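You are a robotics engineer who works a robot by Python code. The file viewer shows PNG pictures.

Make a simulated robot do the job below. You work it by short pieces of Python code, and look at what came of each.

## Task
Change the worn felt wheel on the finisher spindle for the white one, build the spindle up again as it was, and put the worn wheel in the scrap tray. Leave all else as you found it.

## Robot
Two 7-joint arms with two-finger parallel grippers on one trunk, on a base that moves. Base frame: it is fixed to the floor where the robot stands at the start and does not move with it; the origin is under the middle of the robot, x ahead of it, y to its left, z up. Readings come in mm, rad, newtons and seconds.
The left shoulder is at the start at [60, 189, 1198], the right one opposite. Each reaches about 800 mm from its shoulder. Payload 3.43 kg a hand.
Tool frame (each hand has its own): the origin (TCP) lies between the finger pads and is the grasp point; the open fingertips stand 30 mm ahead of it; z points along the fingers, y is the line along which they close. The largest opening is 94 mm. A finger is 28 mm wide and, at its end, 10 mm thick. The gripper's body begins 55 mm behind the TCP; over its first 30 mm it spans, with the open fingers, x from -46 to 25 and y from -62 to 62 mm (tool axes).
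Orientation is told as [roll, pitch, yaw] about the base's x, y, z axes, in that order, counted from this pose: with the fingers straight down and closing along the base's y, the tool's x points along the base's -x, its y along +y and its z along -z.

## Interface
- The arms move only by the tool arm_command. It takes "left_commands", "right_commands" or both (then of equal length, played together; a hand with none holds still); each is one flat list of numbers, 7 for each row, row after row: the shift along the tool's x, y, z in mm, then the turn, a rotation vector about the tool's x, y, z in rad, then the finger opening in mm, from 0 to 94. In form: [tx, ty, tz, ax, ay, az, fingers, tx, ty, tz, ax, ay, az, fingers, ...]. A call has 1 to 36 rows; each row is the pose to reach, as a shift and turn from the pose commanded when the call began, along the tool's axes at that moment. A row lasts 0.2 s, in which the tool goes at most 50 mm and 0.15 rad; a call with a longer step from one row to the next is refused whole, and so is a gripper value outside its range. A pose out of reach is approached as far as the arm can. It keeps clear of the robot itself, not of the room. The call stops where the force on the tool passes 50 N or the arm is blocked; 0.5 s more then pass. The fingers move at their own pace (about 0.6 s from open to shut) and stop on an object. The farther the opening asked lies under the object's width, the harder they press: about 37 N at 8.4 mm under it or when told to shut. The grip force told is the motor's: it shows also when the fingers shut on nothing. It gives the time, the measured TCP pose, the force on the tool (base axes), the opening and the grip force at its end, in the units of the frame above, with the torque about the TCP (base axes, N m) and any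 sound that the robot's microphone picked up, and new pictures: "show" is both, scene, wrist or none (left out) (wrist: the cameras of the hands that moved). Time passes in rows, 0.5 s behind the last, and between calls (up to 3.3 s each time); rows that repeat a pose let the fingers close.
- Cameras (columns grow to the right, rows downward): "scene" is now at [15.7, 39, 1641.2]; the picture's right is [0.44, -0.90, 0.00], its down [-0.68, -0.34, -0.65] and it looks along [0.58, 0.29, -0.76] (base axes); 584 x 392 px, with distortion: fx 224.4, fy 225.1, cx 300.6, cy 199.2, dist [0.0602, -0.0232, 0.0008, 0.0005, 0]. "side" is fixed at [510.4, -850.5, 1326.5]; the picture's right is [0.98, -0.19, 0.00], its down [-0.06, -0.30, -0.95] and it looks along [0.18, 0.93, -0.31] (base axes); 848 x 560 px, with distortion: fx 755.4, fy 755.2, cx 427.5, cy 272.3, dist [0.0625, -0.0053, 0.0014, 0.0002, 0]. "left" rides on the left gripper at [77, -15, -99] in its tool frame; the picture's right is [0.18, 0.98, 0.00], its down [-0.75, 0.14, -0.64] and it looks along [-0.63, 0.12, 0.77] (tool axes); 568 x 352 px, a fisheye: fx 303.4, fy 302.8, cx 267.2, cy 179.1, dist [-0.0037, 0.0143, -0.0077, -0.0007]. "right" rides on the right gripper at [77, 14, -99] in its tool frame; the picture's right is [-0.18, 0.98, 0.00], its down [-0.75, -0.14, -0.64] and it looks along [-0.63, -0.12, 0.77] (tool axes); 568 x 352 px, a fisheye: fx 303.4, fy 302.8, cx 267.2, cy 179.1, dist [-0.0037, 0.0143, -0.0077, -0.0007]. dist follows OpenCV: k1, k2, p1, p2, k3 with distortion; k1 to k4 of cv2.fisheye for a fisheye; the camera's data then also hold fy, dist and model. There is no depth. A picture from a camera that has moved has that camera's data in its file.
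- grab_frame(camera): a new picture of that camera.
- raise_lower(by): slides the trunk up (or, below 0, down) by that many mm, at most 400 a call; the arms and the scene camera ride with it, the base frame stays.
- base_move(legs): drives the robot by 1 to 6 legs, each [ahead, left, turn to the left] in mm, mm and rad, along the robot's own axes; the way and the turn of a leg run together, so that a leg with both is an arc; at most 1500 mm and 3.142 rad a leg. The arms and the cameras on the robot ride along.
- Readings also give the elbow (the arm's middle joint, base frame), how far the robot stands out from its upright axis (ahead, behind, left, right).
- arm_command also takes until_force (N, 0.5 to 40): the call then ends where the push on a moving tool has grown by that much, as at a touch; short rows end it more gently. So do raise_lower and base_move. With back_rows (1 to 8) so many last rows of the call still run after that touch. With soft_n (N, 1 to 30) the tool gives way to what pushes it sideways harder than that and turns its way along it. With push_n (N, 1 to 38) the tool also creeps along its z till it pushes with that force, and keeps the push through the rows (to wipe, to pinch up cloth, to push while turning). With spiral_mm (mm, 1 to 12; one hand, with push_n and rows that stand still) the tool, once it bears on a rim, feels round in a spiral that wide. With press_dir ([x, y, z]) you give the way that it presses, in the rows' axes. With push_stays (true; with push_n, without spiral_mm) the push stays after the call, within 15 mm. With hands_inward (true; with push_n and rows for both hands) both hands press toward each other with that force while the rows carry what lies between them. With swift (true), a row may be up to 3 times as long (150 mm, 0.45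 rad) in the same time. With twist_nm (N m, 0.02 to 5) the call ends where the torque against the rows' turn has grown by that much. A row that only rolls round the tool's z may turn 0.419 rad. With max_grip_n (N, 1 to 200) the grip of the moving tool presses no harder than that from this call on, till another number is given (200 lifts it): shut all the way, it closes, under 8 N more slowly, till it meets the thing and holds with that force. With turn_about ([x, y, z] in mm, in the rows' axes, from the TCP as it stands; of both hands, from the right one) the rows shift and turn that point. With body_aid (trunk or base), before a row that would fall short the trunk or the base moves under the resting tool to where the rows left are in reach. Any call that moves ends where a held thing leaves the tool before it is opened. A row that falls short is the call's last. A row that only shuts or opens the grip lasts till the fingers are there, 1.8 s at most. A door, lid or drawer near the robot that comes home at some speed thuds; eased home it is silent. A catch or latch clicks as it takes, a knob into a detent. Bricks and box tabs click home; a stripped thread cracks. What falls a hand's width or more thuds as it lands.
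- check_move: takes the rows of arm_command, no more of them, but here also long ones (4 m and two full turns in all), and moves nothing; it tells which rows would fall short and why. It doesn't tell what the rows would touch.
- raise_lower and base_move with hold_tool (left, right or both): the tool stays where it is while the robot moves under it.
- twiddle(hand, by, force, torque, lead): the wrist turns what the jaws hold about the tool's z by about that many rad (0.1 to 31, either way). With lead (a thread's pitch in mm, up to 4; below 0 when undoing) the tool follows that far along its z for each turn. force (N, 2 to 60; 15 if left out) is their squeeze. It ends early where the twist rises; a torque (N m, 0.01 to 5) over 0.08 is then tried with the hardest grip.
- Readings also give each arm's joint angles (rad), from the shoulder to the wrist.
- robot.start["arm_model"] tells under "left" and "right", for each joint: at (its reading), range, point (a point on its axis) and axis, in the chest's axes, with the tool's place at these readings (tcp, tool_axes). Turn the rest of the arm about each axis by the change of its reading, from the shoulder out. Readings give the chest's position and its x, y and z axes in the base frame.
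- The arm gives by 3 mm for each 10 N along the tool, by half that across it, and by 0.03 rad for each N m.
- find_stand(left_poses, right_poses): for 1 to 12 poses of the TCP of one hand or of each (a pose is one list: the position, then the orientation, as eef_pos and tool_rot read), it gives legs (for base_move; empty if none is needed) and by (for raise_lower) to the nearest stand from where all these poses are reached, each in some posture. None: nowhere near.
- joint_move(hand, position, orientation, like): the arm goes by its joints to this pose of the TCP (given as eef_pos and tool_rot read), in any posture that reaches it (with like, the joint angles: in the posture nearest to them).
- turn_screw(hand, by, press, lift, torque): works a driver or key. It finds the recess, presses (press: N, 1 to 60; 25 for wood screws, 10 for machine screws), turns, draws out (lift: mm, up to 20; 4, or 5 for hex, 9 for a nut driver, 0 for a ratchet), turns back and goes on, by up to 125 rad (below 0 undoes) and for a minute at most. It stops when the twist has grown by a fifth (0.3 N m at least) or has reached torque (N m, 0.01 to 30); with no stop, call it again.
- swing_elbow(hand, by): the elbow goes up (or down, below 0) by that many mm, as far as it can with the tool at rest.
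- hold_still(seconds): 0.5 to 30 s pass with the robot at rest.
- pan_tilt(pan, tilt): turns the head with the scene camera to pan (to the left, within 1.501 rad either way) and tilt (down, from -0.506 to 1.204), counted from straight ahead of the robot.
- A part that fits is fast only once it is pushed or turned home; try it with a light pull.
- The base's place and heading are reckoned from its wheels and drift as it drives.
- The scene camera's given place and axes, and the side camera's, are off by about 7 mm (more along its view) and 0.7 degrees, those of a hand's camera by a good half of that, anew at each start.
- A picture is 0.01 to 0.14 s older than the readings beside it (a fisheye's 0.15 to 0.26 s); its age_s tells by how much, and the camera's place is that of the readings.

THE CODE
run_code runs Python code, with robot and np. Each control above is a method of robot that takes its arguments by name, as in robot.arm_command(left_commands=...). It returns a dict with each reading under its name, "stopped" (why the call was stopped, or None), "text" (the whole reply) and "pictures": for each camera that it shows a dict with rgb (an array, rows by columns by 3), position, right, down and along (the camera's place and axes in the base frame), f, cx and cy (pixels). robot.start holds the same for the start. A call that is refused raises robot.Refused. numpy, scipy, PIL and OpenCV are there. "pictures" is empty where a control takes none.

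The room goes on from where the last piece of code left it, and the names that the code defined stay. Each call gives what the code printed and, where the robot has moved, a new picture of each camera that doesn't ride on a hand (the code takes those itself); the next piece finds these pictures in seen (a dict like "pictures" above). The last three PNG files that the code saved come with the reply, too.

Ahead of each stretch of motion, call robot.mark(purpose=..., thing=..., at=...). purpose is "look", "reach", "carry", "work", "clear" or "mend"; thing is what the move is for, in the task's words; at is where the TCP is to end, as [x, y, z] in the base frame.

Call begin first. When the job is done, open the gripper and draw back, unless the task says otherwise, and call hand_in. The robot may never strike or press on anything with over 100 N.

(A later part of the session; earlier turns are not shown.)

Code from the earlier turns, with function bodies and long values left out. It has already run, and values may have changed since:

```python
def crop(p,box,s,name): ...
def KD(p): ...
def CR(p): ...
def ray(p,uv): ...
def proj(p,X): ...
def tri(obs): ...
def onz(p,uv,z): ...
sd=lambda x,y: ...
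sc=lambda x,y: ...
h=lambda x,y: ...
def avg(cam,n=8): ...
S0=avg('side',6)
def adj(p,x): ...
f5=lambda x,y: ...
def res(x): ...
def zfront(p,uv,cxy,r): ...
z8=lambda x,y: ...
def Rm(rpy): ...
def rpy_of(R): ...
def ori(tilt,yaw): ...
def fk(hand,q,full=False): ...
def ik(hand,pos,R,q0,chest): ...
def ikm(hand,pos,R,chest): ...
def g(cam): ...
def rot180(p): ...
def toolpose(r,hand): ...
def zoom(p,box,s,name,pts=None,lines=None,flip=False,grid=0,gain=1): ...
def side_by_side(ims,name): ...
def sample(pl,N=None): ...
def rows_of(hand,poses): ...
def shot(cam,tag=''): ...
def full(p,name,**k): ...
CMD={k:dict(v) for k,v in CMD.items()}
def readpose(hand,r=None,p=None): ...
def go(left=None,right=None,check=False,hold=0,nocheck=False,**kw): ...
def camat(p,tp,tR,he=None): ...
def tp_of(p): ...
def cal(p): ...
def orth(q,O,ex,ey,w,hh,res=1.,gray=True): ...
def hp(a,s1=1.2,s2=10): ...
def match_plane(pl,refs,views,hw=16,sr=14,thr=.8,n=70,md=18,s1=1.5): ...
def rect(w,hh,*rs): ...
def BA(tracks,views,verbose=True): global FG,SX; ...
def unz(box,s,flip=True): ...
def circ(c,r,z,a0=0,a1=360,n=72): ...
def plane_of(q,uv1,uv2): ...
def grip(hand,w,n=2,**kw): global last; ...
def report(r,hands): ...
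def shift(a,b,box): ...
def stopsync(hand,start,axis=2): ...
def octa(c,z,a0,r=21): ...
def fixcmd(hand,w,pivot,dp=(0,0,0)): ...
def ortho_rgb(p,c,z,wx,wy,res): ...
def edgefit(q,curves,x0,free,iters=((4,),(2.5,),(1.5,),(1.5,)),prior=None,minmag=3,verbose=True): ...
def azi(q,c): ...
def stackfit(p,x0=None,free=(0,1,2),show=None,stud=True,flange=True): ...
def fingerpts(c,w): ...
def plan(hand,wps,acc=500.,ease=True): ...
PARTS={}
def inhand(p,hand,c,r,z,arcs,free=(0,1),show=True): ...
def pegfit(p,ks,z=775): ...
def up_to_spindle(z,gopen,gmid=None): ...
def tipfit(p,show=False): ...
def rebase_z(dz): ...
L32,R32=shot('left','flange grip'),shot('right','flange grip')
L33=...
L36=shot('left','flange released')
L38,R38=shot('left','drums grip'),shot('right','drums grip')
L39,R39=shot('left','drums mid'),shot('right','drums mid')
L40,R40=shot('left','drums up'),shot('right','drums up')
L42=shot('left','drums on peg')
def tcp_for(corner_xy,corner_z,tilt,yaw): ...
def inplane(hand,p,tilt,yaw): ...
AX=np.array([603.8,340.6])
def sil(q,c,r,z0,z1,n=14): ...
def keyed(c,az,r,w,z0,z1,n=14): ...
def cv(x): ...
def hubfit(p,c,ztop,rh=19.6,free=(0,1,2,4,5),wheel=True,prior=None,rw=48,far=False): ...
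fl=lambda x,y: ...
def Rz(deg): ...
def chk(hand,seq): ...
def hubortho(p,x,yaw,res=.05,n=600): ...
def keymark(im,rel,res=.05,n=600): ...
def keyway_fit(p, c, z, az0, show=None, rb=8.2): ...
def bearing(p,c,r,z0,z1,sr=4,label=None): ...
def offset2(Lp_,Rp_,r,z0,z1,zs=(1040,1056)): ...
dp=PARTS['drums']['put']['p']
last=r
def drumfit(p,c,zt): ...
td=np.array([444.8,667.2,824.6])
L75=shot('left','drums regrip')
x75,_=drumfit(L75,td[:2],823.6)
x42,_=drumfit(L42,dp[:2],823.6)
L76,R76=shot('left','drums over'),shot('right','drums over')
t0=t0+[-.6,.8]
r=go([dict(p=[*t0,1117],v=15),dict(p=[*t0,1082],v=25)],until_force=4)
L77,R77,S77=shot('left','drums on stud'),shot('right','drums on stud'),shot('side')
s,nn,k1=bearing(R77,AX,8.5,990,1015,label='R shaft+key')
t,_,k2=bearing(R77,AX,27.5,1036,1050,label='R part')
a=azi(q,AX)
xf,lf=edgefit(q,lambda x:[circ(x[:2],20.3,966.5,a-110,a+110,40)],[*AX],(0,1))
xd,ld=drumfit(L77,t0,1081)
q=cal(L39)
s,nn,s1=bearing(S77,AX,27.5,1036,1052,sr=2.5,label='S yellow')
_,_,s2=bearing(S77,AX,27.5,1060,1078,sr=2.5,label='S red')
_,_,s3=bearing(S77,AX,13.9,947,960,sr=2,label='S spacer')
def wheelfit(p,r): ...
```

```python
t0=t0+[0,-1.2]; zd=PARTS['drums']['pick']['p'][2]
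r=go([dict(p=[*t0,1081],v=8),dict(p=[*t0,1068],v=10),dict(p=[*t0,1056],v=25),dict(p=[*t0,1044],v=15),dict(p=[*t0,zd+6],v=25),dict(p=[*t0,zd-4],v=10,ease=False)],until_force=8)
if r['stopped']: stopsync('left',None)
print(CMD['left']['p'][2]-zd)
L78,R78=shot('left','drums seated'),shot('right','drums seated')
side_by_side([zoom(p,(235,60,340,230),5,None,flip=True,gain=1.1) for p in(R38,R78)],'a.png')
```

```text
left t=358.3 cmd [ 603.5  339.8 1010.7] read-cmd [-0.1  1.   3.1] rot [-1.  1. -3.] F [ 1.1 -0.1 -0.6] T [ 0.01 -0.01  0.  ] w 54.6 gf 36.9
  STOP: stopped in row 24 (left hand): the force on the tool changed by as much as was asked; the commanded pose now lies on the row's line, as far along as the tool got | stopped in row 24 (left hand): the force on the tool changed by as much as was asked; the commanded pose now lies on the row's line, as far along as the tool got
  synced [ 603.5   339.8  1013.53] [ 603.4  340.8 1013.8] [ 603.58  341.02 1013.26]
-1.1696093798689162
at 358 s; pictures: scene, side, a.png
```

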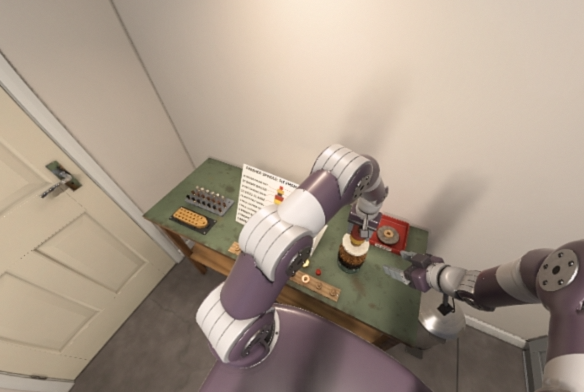

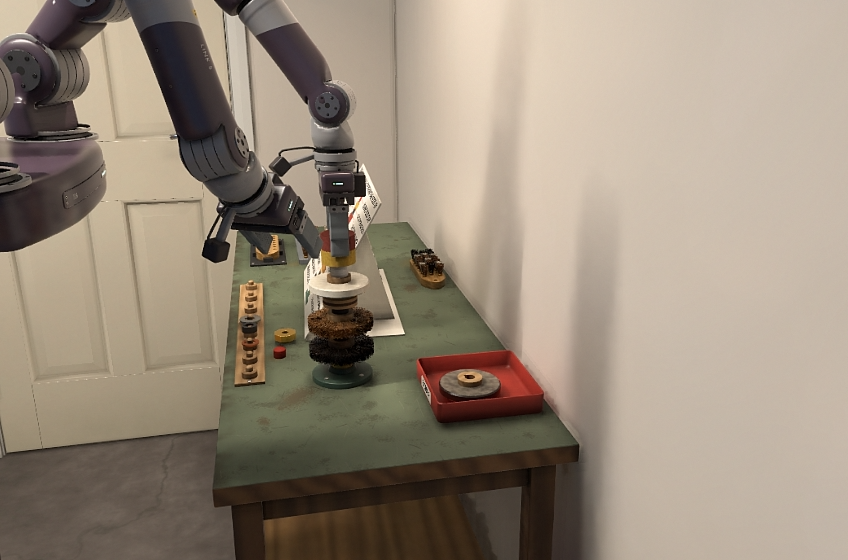

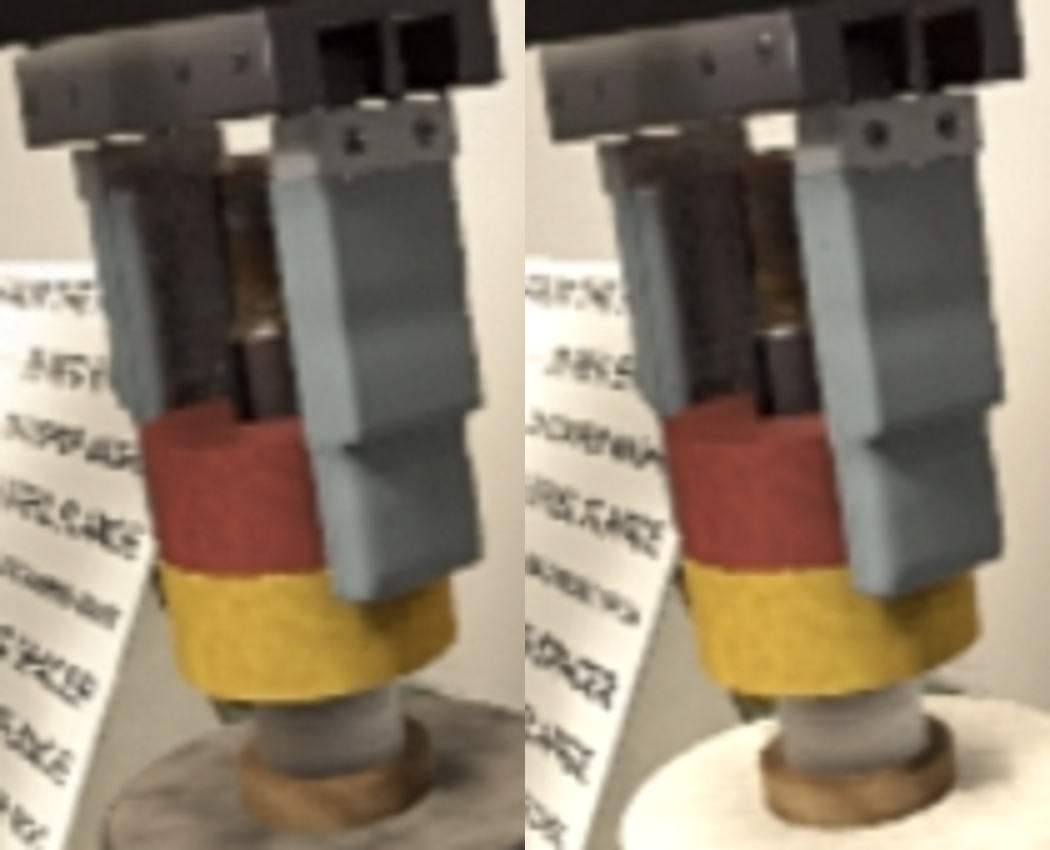

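```python
CMD['left']['p'][2]=1014.2; AX=np.array([602.7,339.7])
def down_to(xy,z,gopen):
    p0=CMD['left']['p'].copy()
    return go([dict(p=[*p0[:2],p0[2]+20],v=120),dict(p=[*p0[:2],1122],v=200,b=18),dict(p=[*xy,1095],b=90,v=240,g=gopen),dict(p=[*xy,z+30],v=240),dict(p=[*xy,z],v=90)])
robot.mark(purpose='clear',thing='red and yellow sanding drums',at=[603.5,339.8,1110])
grip('left',68,n=1)
pp=PARTS['fl16']['put']['p']; xy=pp[:2]+[.3,-1.5]
robot.mark(purpose='reach',thing='upper steel flange',at=[*xy,805.5])
down_to(xy,818,52)
L79,R79=shot('left','fl16 pre'),shot('right','drums on')
def ringfit(p,c,zt,r,hgt,free=(0,1,2),rb=8.2):
    q=cal(p); a=azi(q,c)
    return edgefit(q,lambda x:[circ(x[:2],x[3],x[2],a+105,a+255,36),circ(x[:2],x[3],x[2]-hgt,a-60,a+60,26)],[*c,zt,r],free,iters=((6,),(3,),(2,),(1.5,)))
x36,_=ringfit(L36,pp[:2],778,20.4,2.5); print('at put',x36[:3]-pp)
x79,ln=ringfit(L79,xy,778,20.4,2.5); keyway_fit(L79,x79[:2],x79[2],181)
side_by_side([zoom(L79,(190,30,360,200),4.5,None,flip=True,lines=ln),zoom(R79,(235,30,335,230),4,None,flip=True,gain=1.1)],'a.png')
```

```text
left t=358.9 cmd [ 603.5  339.8 1014.2] read-cmd [-0.3  1.  -0.3] rot [ 1.  3. -3.] F [-0.3  0.  -0.1] T [-0.02 -0.01  0.02] w 67.8 gf 0.2
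left t=363.6 cmd [444.  595.8 818. ] read-cmd [0.6 0.7 0.1] rot [ 1.  1. -1.] F [-0.3  0.3  0.3] T [ 0.05  0.   -0.02] w 52.1 gf 0.0
  fit [443.92 597.27 779.38  20.4 ] n 61 / 62 mad 0.17
at put [  0.22  -0.03 -26.28]
  fit [444.19 594.46 780.47  20.4 ] n 62 / 62 mad 0.16
  keyway [443.92 594.51 181.19   8.26  10.49   4.28   0.91] rms 10.5
at 364 s; pictures: scene, side, a.png
```

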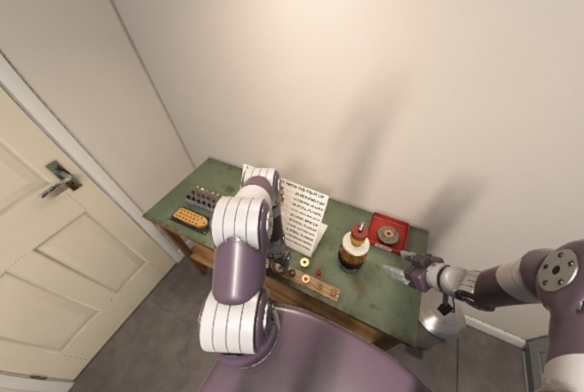

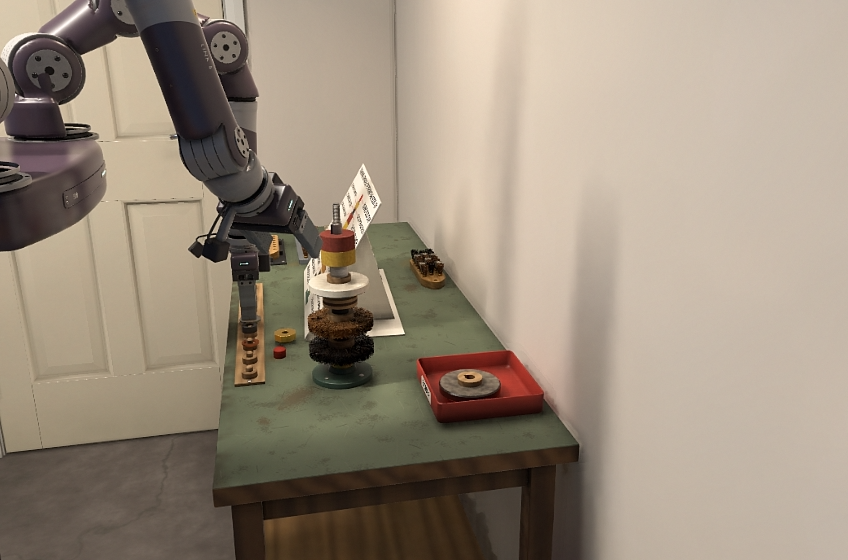

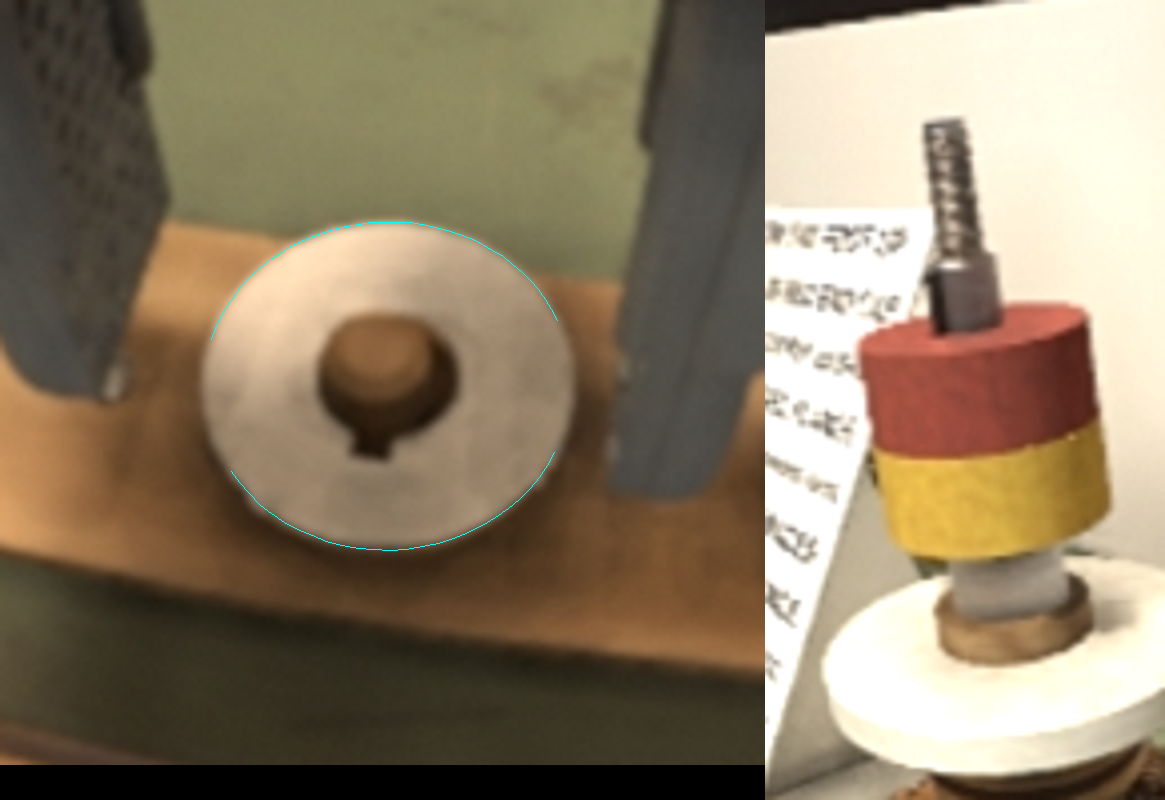

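```python
import inspect
robot.mark(purpose='reach',thing='steel flange',at=[444.0,594.5,806.0])
r=go([dict(p=[444.0,594.5,806.0],v=40)])
Lf0=shot('left','fl16 pregrip')
print(readpose('left')[:2])
pi=PARTS['fl16']['putimg']
pi=pi if isinstance(pi,dict) else pi[0]
side_by_side([zoom(pi,(180,60,400,280),3.5,None,flip=True),zoom(Lf0,(180,60,400,280),3.5,None,flip=True)],'a.png')
x,ln=ringfit(Lf0,[444.2,594.5],780.4,21,2.5)
print(x)
```

```text
left t=364.7 cmd [444.  594.5 806. ] read-cmd [ 0.3 -0.1 -0.3] rot [ 1.  1. -1.] F [-0.1 -0.4 -0.2] T [ 0.02  0.   -0.02] w 52.1 gf 0.2
(array([444.3, 594.4, 805.7]), array([443.78, 594.55, 804.68]))
  fit [446.6  595.23 775.78  21.  ] n 60 / 62 mad 0.16
[446.6  595.23 775.78  21.  ]
at 365 s; pictures: scene, side, a.png
```

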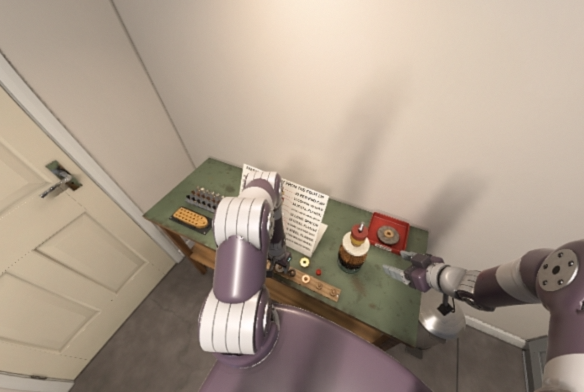

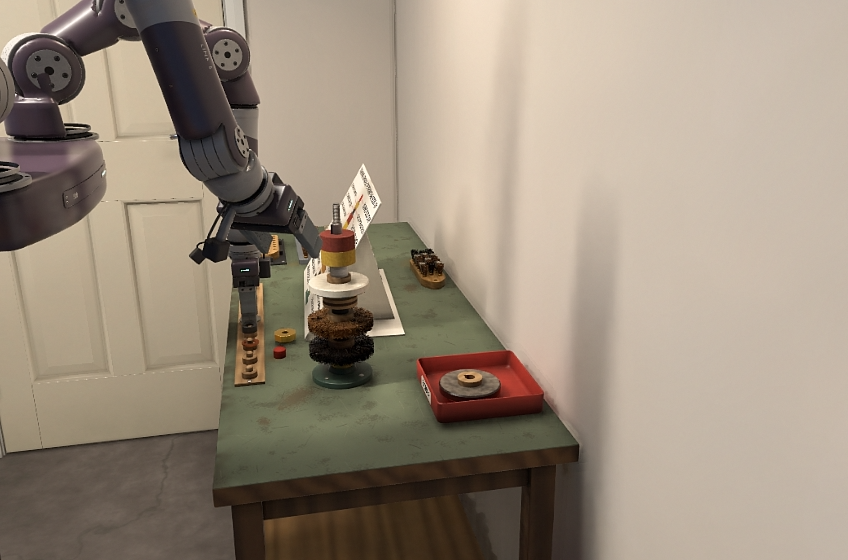

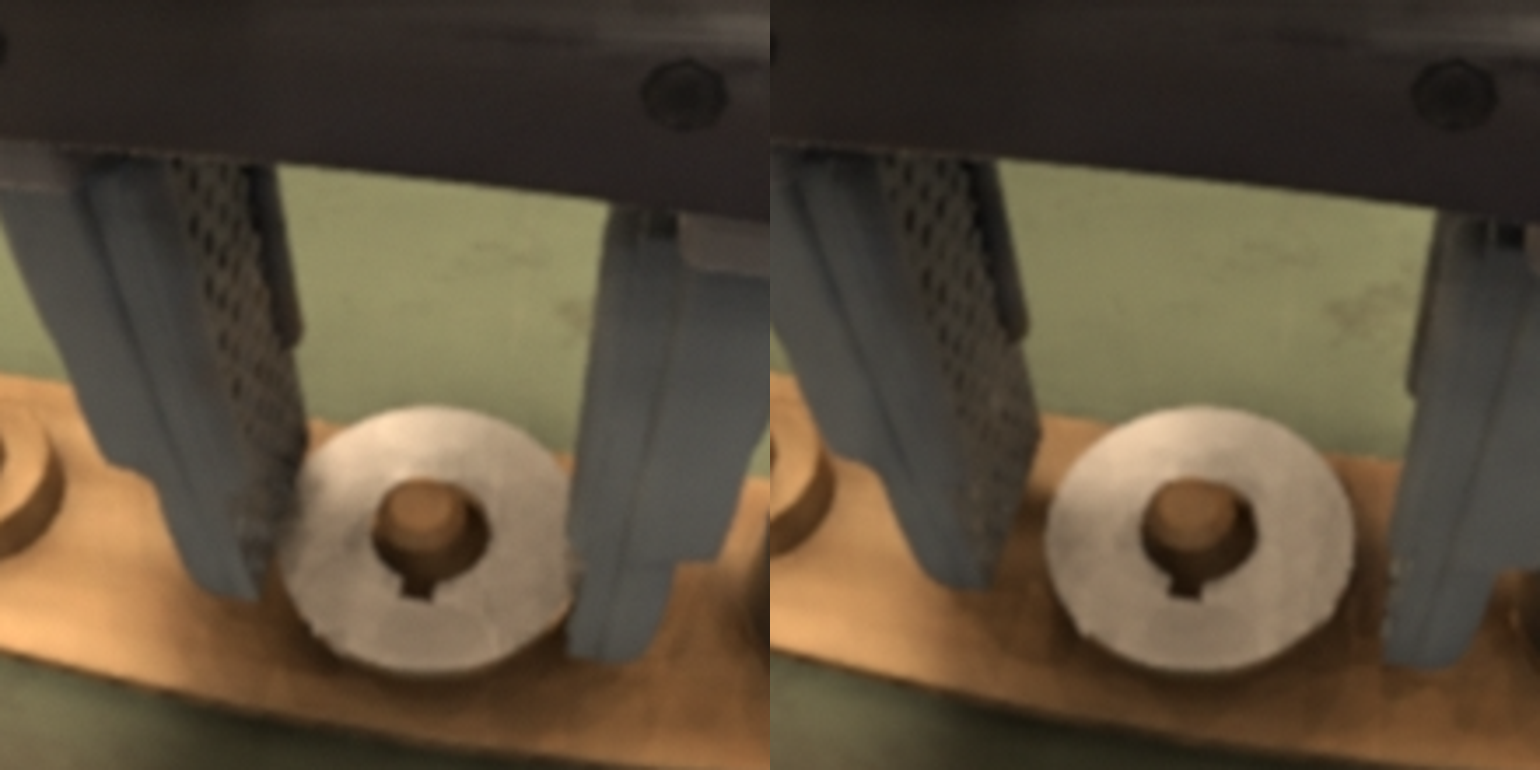

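```python
grip('left',30)
Lf1=shot('left','fl16 gripped')
assert 38<last['left_gripper_width']<42
robot.mark(purpose='carry',thing='steel flange',at=[603.0,339.8,1043.7])
xy=CMD['left']['p'][:2].copy()
r=go([dict(p=[*xy,820],v=50),dict(p=[*xy,1120],b=100,v=240),dict(p=[603.0,339.8,1130],b=22,v=240),dict(p=[603.0,339.8,1101],v=70)])
Lf2=shot('left','fl16 over stud'); Rf2=shot('right','fl16 over stud')
print(readpose('left',p=Lf2)[:2])
side_by_side([zoom(L33,(180,60,400,280),3.5,None,flip=True),zoom(Lf2,(180,60,400,280),3.5,None,flip=True)],'a.png')
full(Rf2,'b.png')
```

```text
left t=365.5 cmd [444.  594.5 806. ] read-cmd [ 0.2  0.1 -0.3] rot [-1.  3. -3.] F [ 0.  -0.5 -0.6] T [0.   0.   0.01] w 40.1 gf 37.1
left t=370.3 cmd [ 603.   339.8 1101. ] read-cmd [-0.6  0.8  0. ] rot [ 1.  3. -3.] F [-0.5  0.5 -1.5] T [-0.03 -0.03 -0.02] w 40.1 gf 37.0
(array([ 602.4,  340.6, 1101. ]), array([ 602.13,  341.96, 1101.19]))
at 370 s; pictures: scene, side, a.png, b.png
```

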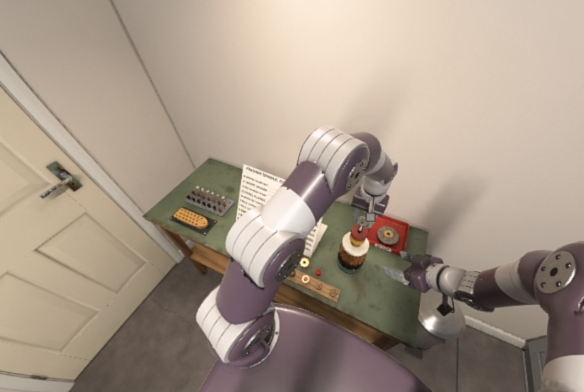

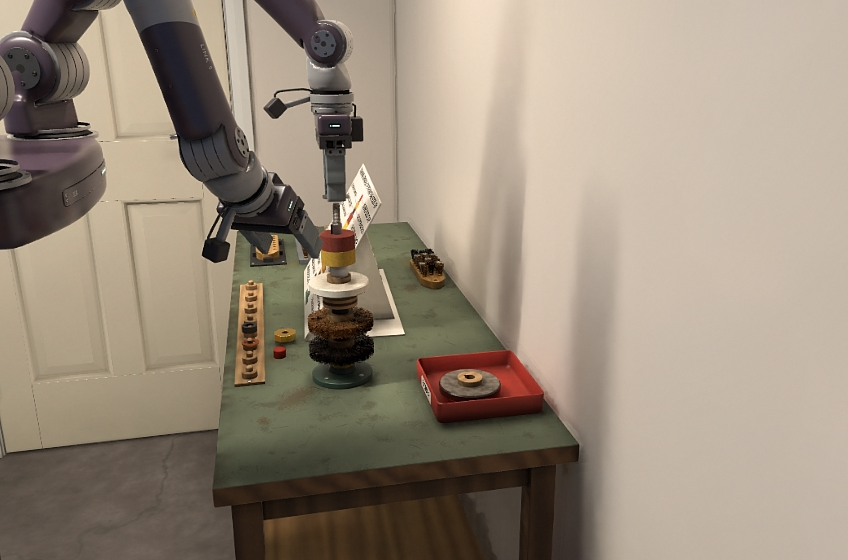

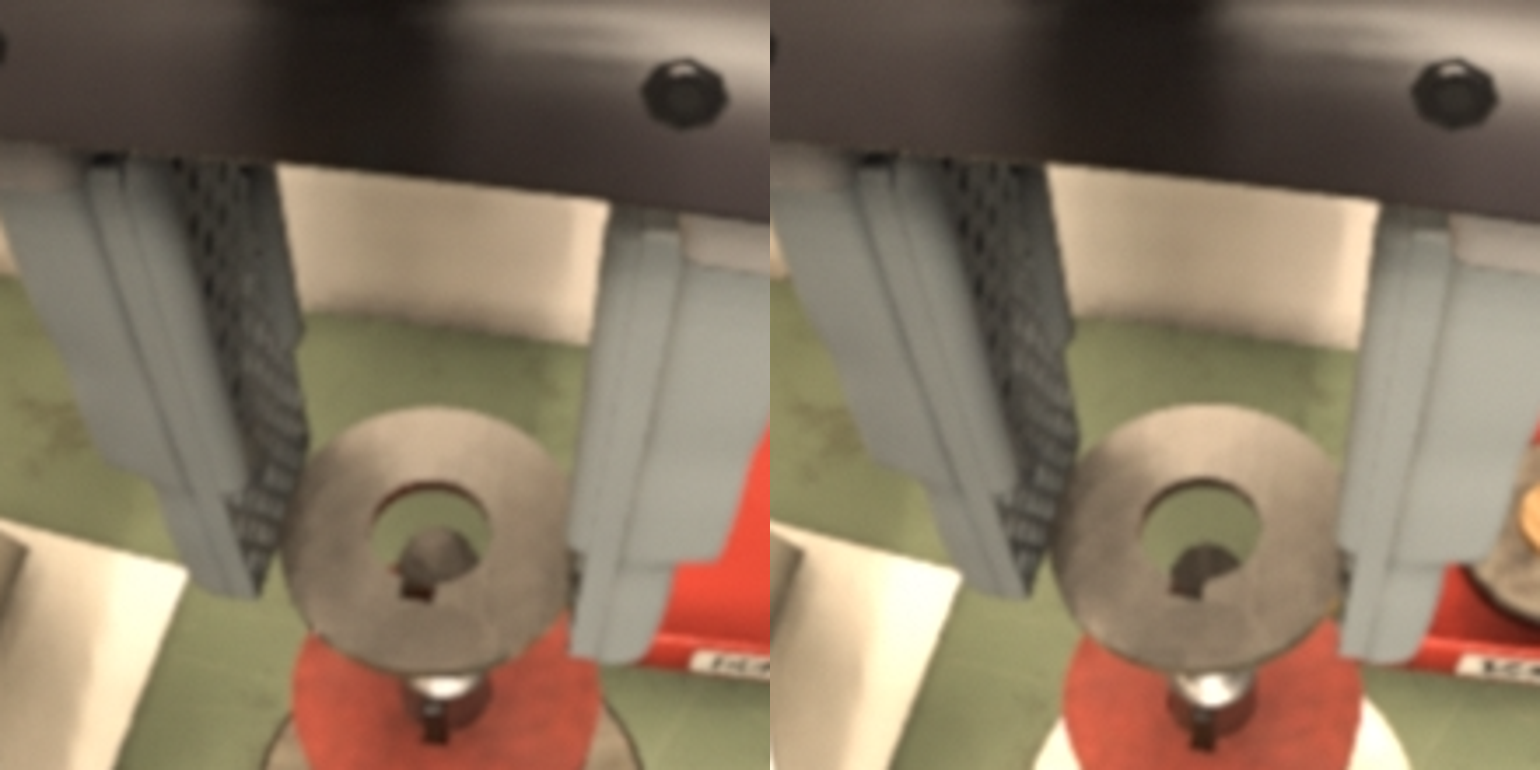

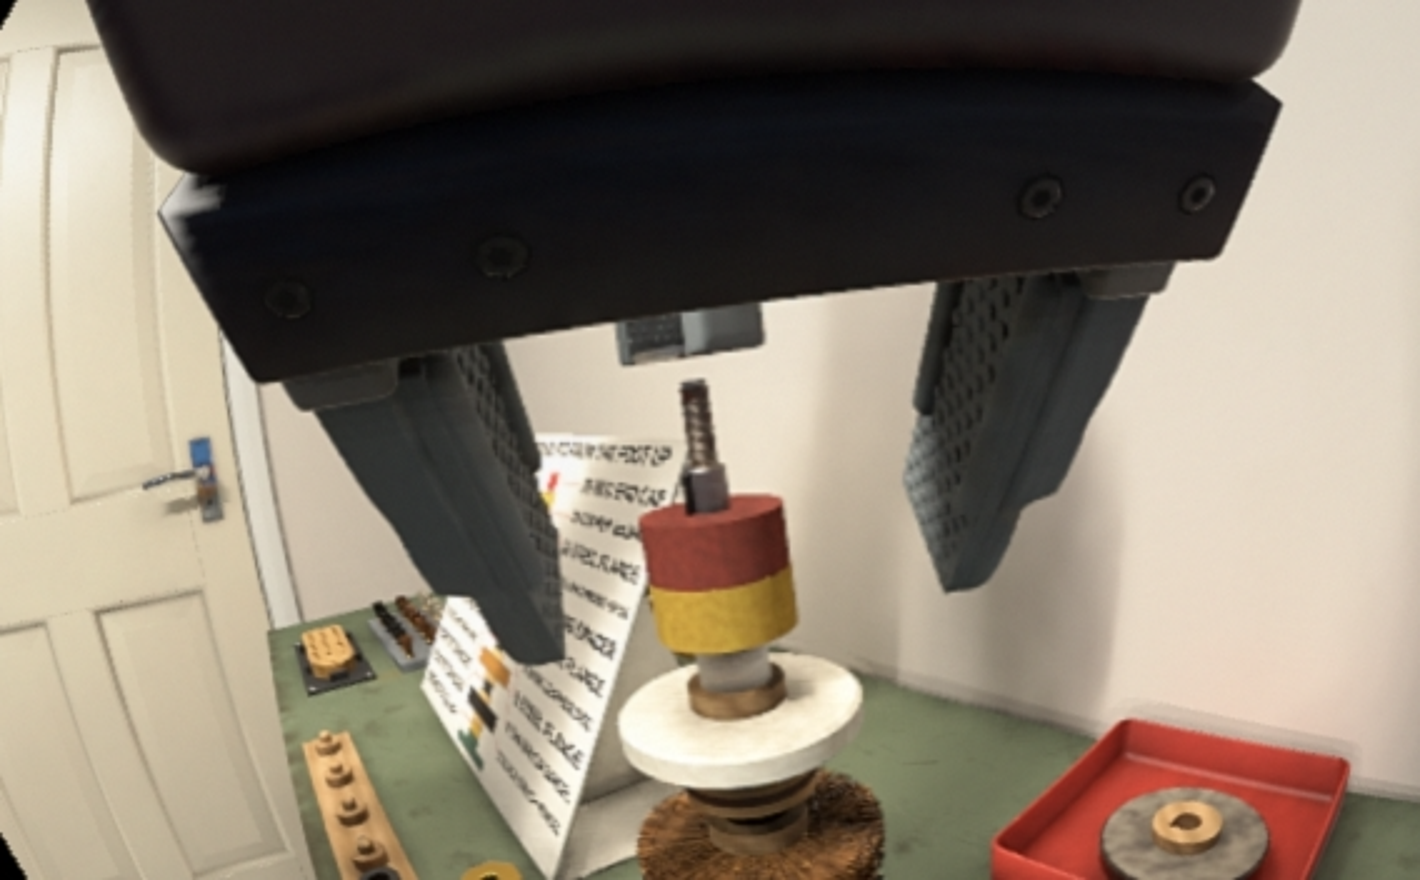

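```python
print(L33['cmd']['left']['p'], L33['r']['left_eef_pos'], L32['cmd']['left']['p'], L32['r']['left_eef_pos'])
def flmeas(p,z0):
    t,tc,R=readpose('left',r=p['r'],p=p)
    q=cal(p)
    c0=tc[:2]
    x,ln=edgefit(q,lambda x:[circ(x[:2],21,x[2],azi(q,c0)+120,azi(q,c0)+240,30),circ(x[:2],21,x[2]-2.5,azi(q,c0)-50,azi(q,c0)+50,20)],[*c0,tc[2]-26.3],(0,1),iters=((5,),(3,),(2,),(1.5,)),verbose=False)
    print('tcp',t,tc,'flange',x)
    return x,q
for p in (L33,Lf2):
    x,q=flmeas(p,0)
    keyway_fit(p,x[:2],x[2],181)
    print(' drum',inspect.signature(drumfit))
```

```text
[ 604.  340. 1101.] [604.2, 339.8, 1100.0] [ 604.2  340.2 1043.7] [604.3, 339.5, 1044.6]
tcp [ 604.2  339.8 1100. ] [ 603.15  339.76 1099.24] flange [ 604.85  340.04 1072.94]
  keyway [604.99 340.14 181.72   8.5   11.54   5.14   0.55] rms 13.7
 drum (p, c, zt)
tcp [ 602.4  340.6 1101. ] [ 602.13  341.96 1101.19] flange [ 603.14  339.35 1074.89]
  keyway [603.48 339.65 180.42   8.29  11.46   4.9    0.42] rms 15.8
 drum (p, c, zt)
at 370 s; pictures: none, as the robot has not moved
```

```python
for p in (L33,Lf2):
    q=cal(p); a=azi(q,AX)
    x,ln=edgefit(q,lambda x:[circ(x[:2],27.45,1014,a+70,a+115,20),circ(x[:2],27.45,1014,a-115,a-70,20),circ(x[:2],27.45,1014-23.5,a-45,a+45,20)],[*AX],(0,1),iters=((6,),(3,),(2,),(1.5,)))
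    s,nn,l2=bearing(p,AX,27.45,992,1010,label='drum')
    zoom(p,(200,20,380,240),4,'a.png' if p is L33 else 'b.png',lines=ln,flip=True)
s,nn,l=bearing(Rf2,AX,5.5,1040,1056,label='stud R')
zoom(Rf2,(240,130,340,240),8,'c.png',flip=True,gain=1.6,pts=proj(cal(Rf2),np.array([[*AX,1063],[*AX,1072]])))
```

```text
fit [604.13 339.59] n 45 / 60 mad 0.39
drum offset -1.22 along [-0.25  0.97] r 27.65
  fit [602.75 339.18] n 55 / 60 mad 0.17
drum offset -0.58 along [-0.25  0.97] r 27.41
stud R offset -0.31 along [-0.84  0.54] r 5.1
at 370 s; pictures: a.png, b.png, c.png
```

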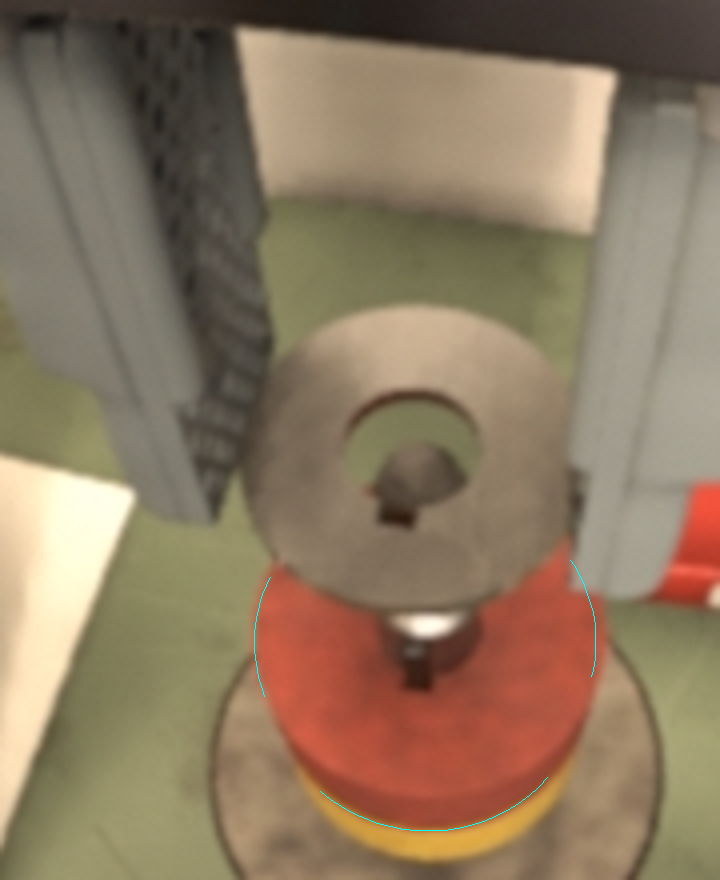

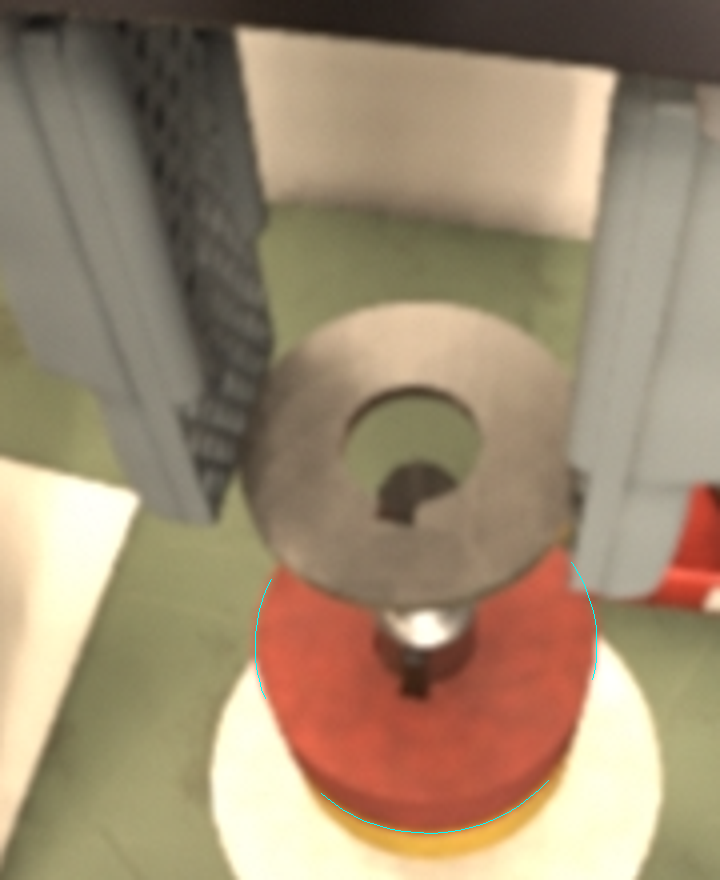

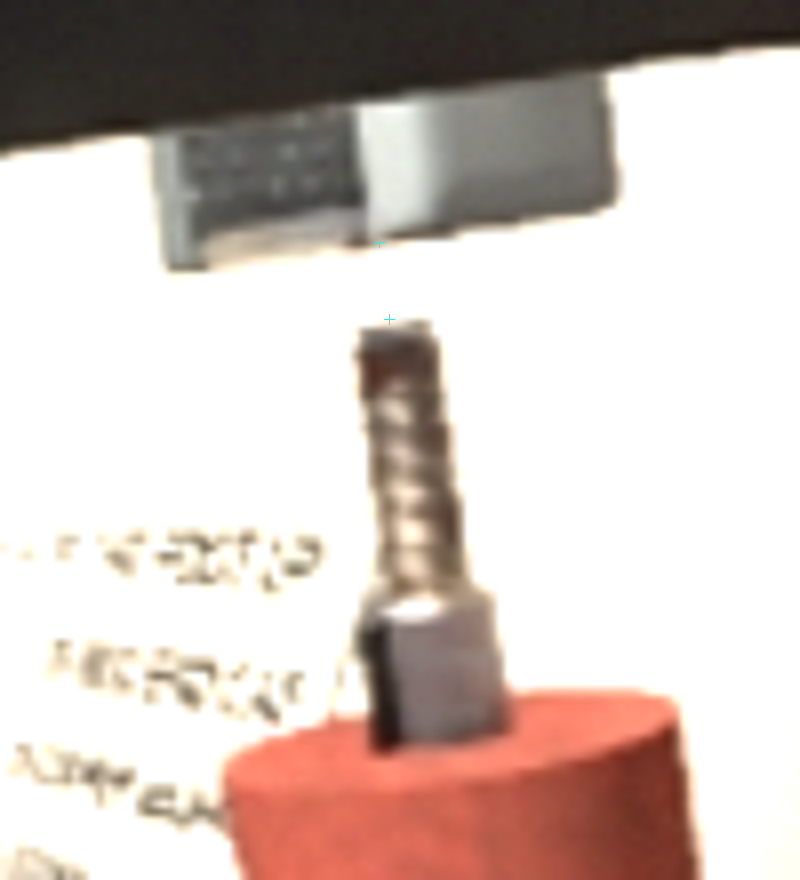

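```python
r=go([dict(p=[603.1,339.8,1063],v=25)],until_force=4)
print(r['stopped'])
Lf3=shot('left','fl16 above shoulder'); Rf3=shot('right','fl16 above shoulder')
x,q=flmeas(Lf3,0); keyway_fit(Lf3,x[:2],x[2],181)
a=azi(q,AX)
xx,ln=edgefit(q,lambda x:[circ(x[:2],27.45,1014,a-75,a+75,30),circ(x[:2],27.45,1014-23.5,a-45,a+45,20)],[*AX],(0,1),iters=((4,),(3,),(2,),(1.5,)))
side_by_side([zoom(L32,(180,40,400,260),3.5,None,flip=True),zoom(Lf3,(180,40,400,260),3.5,None,flip=True,lines=ln)],'a.png')
zoom(Rf3,(230,120,350,240),7,'c.png',flip=True,gain=1.4)
```

```text
left t=372.7 cmd [ 603.1  339.8 1063. ] read-cmd [-0.2  0.4  0.3] rot [ 1.  3. -3.] F [ 0.1  1.5 -0.7] T [-0.01 -0.04 -0.03] w 40.1 gf 36.6
None
tcp [ 602.9  340.2 1063.3] [ 602.89  340.61 1062.27] flange [ 604.53  340.5  1035.97]
  keyway [612.3  342.42 193.2    3.17  17.4    6.02  -2.83] rms 13.8
  fit [602.82 338.58] n 39 / 50 mad 0.12
at 373 s; pictures: scene, side, a.png, c.png
```

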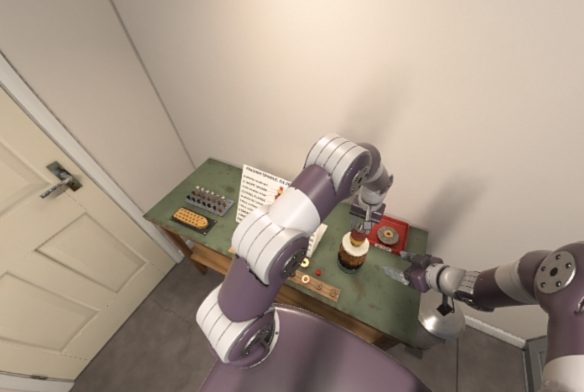

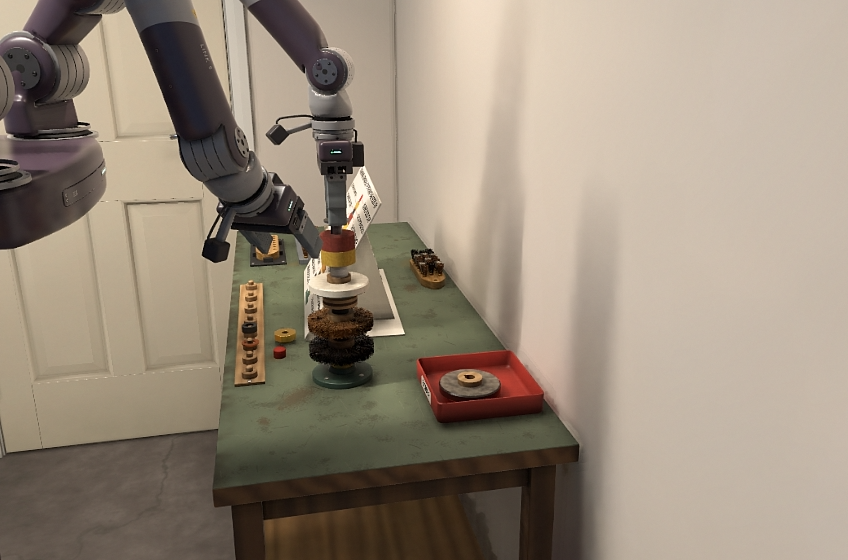

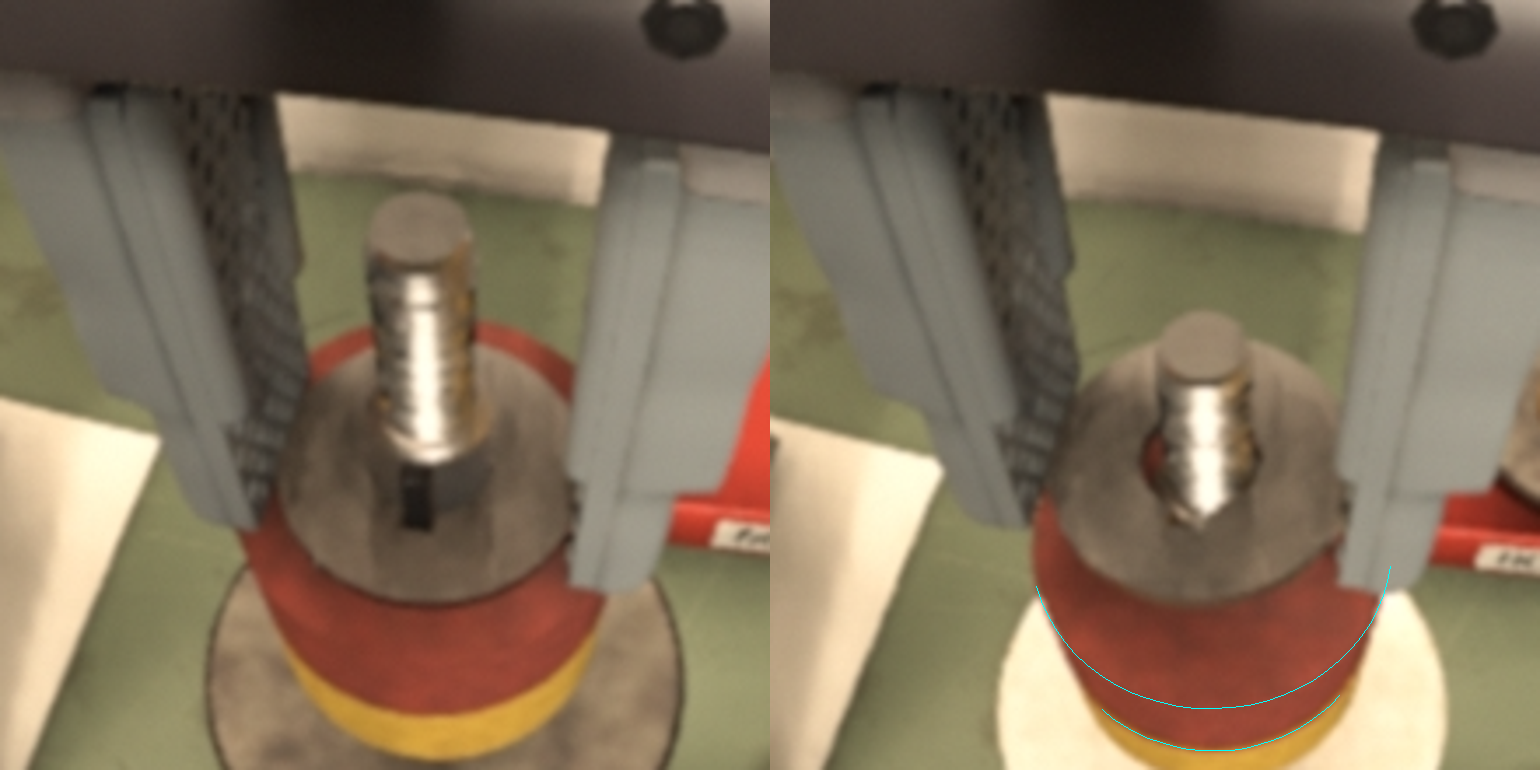

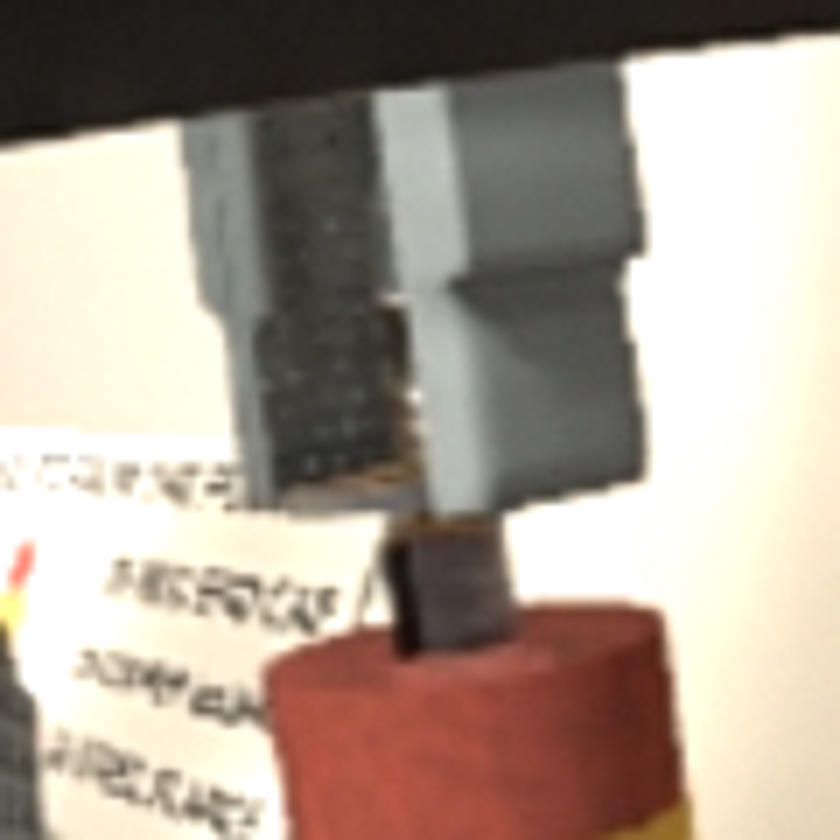

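```python
r=go([dict(p=[602.8,338.9,1061.5],v=10),dict(p=[602.8,338.9,1051],v=10),dict(p=[602.8,339.1,1042.0],v=15)],until_force=6)
print(r['stopped'])
if r['stopped']: stopsync('left',None)
Lf4=shot('left','fl16 down'); Rf4=shot('right','fl16 down')
side_by_side([zoom(L32,(180,40,400,260),3.5,None,flip=True),zoom(Lf4,(180,40,400,260),3.5,None,flip=True)],'a.png')
zoom(Rf4,(230,120,350,240),7,'c.png',flip=True,gain=1.4)
```

```text
left t=375.1 cmd [ 602.8  339.1 1042. ] read-cmd [ 0.  -1.   0.2] rot [ 1.  2. -1.] F [-0.2  2.1  2.1] T [ 0.05  0.02 -0.02] w 40.1 gf 36.7
None
at 375 s; pictures: scene, side, a.png, c.png
```

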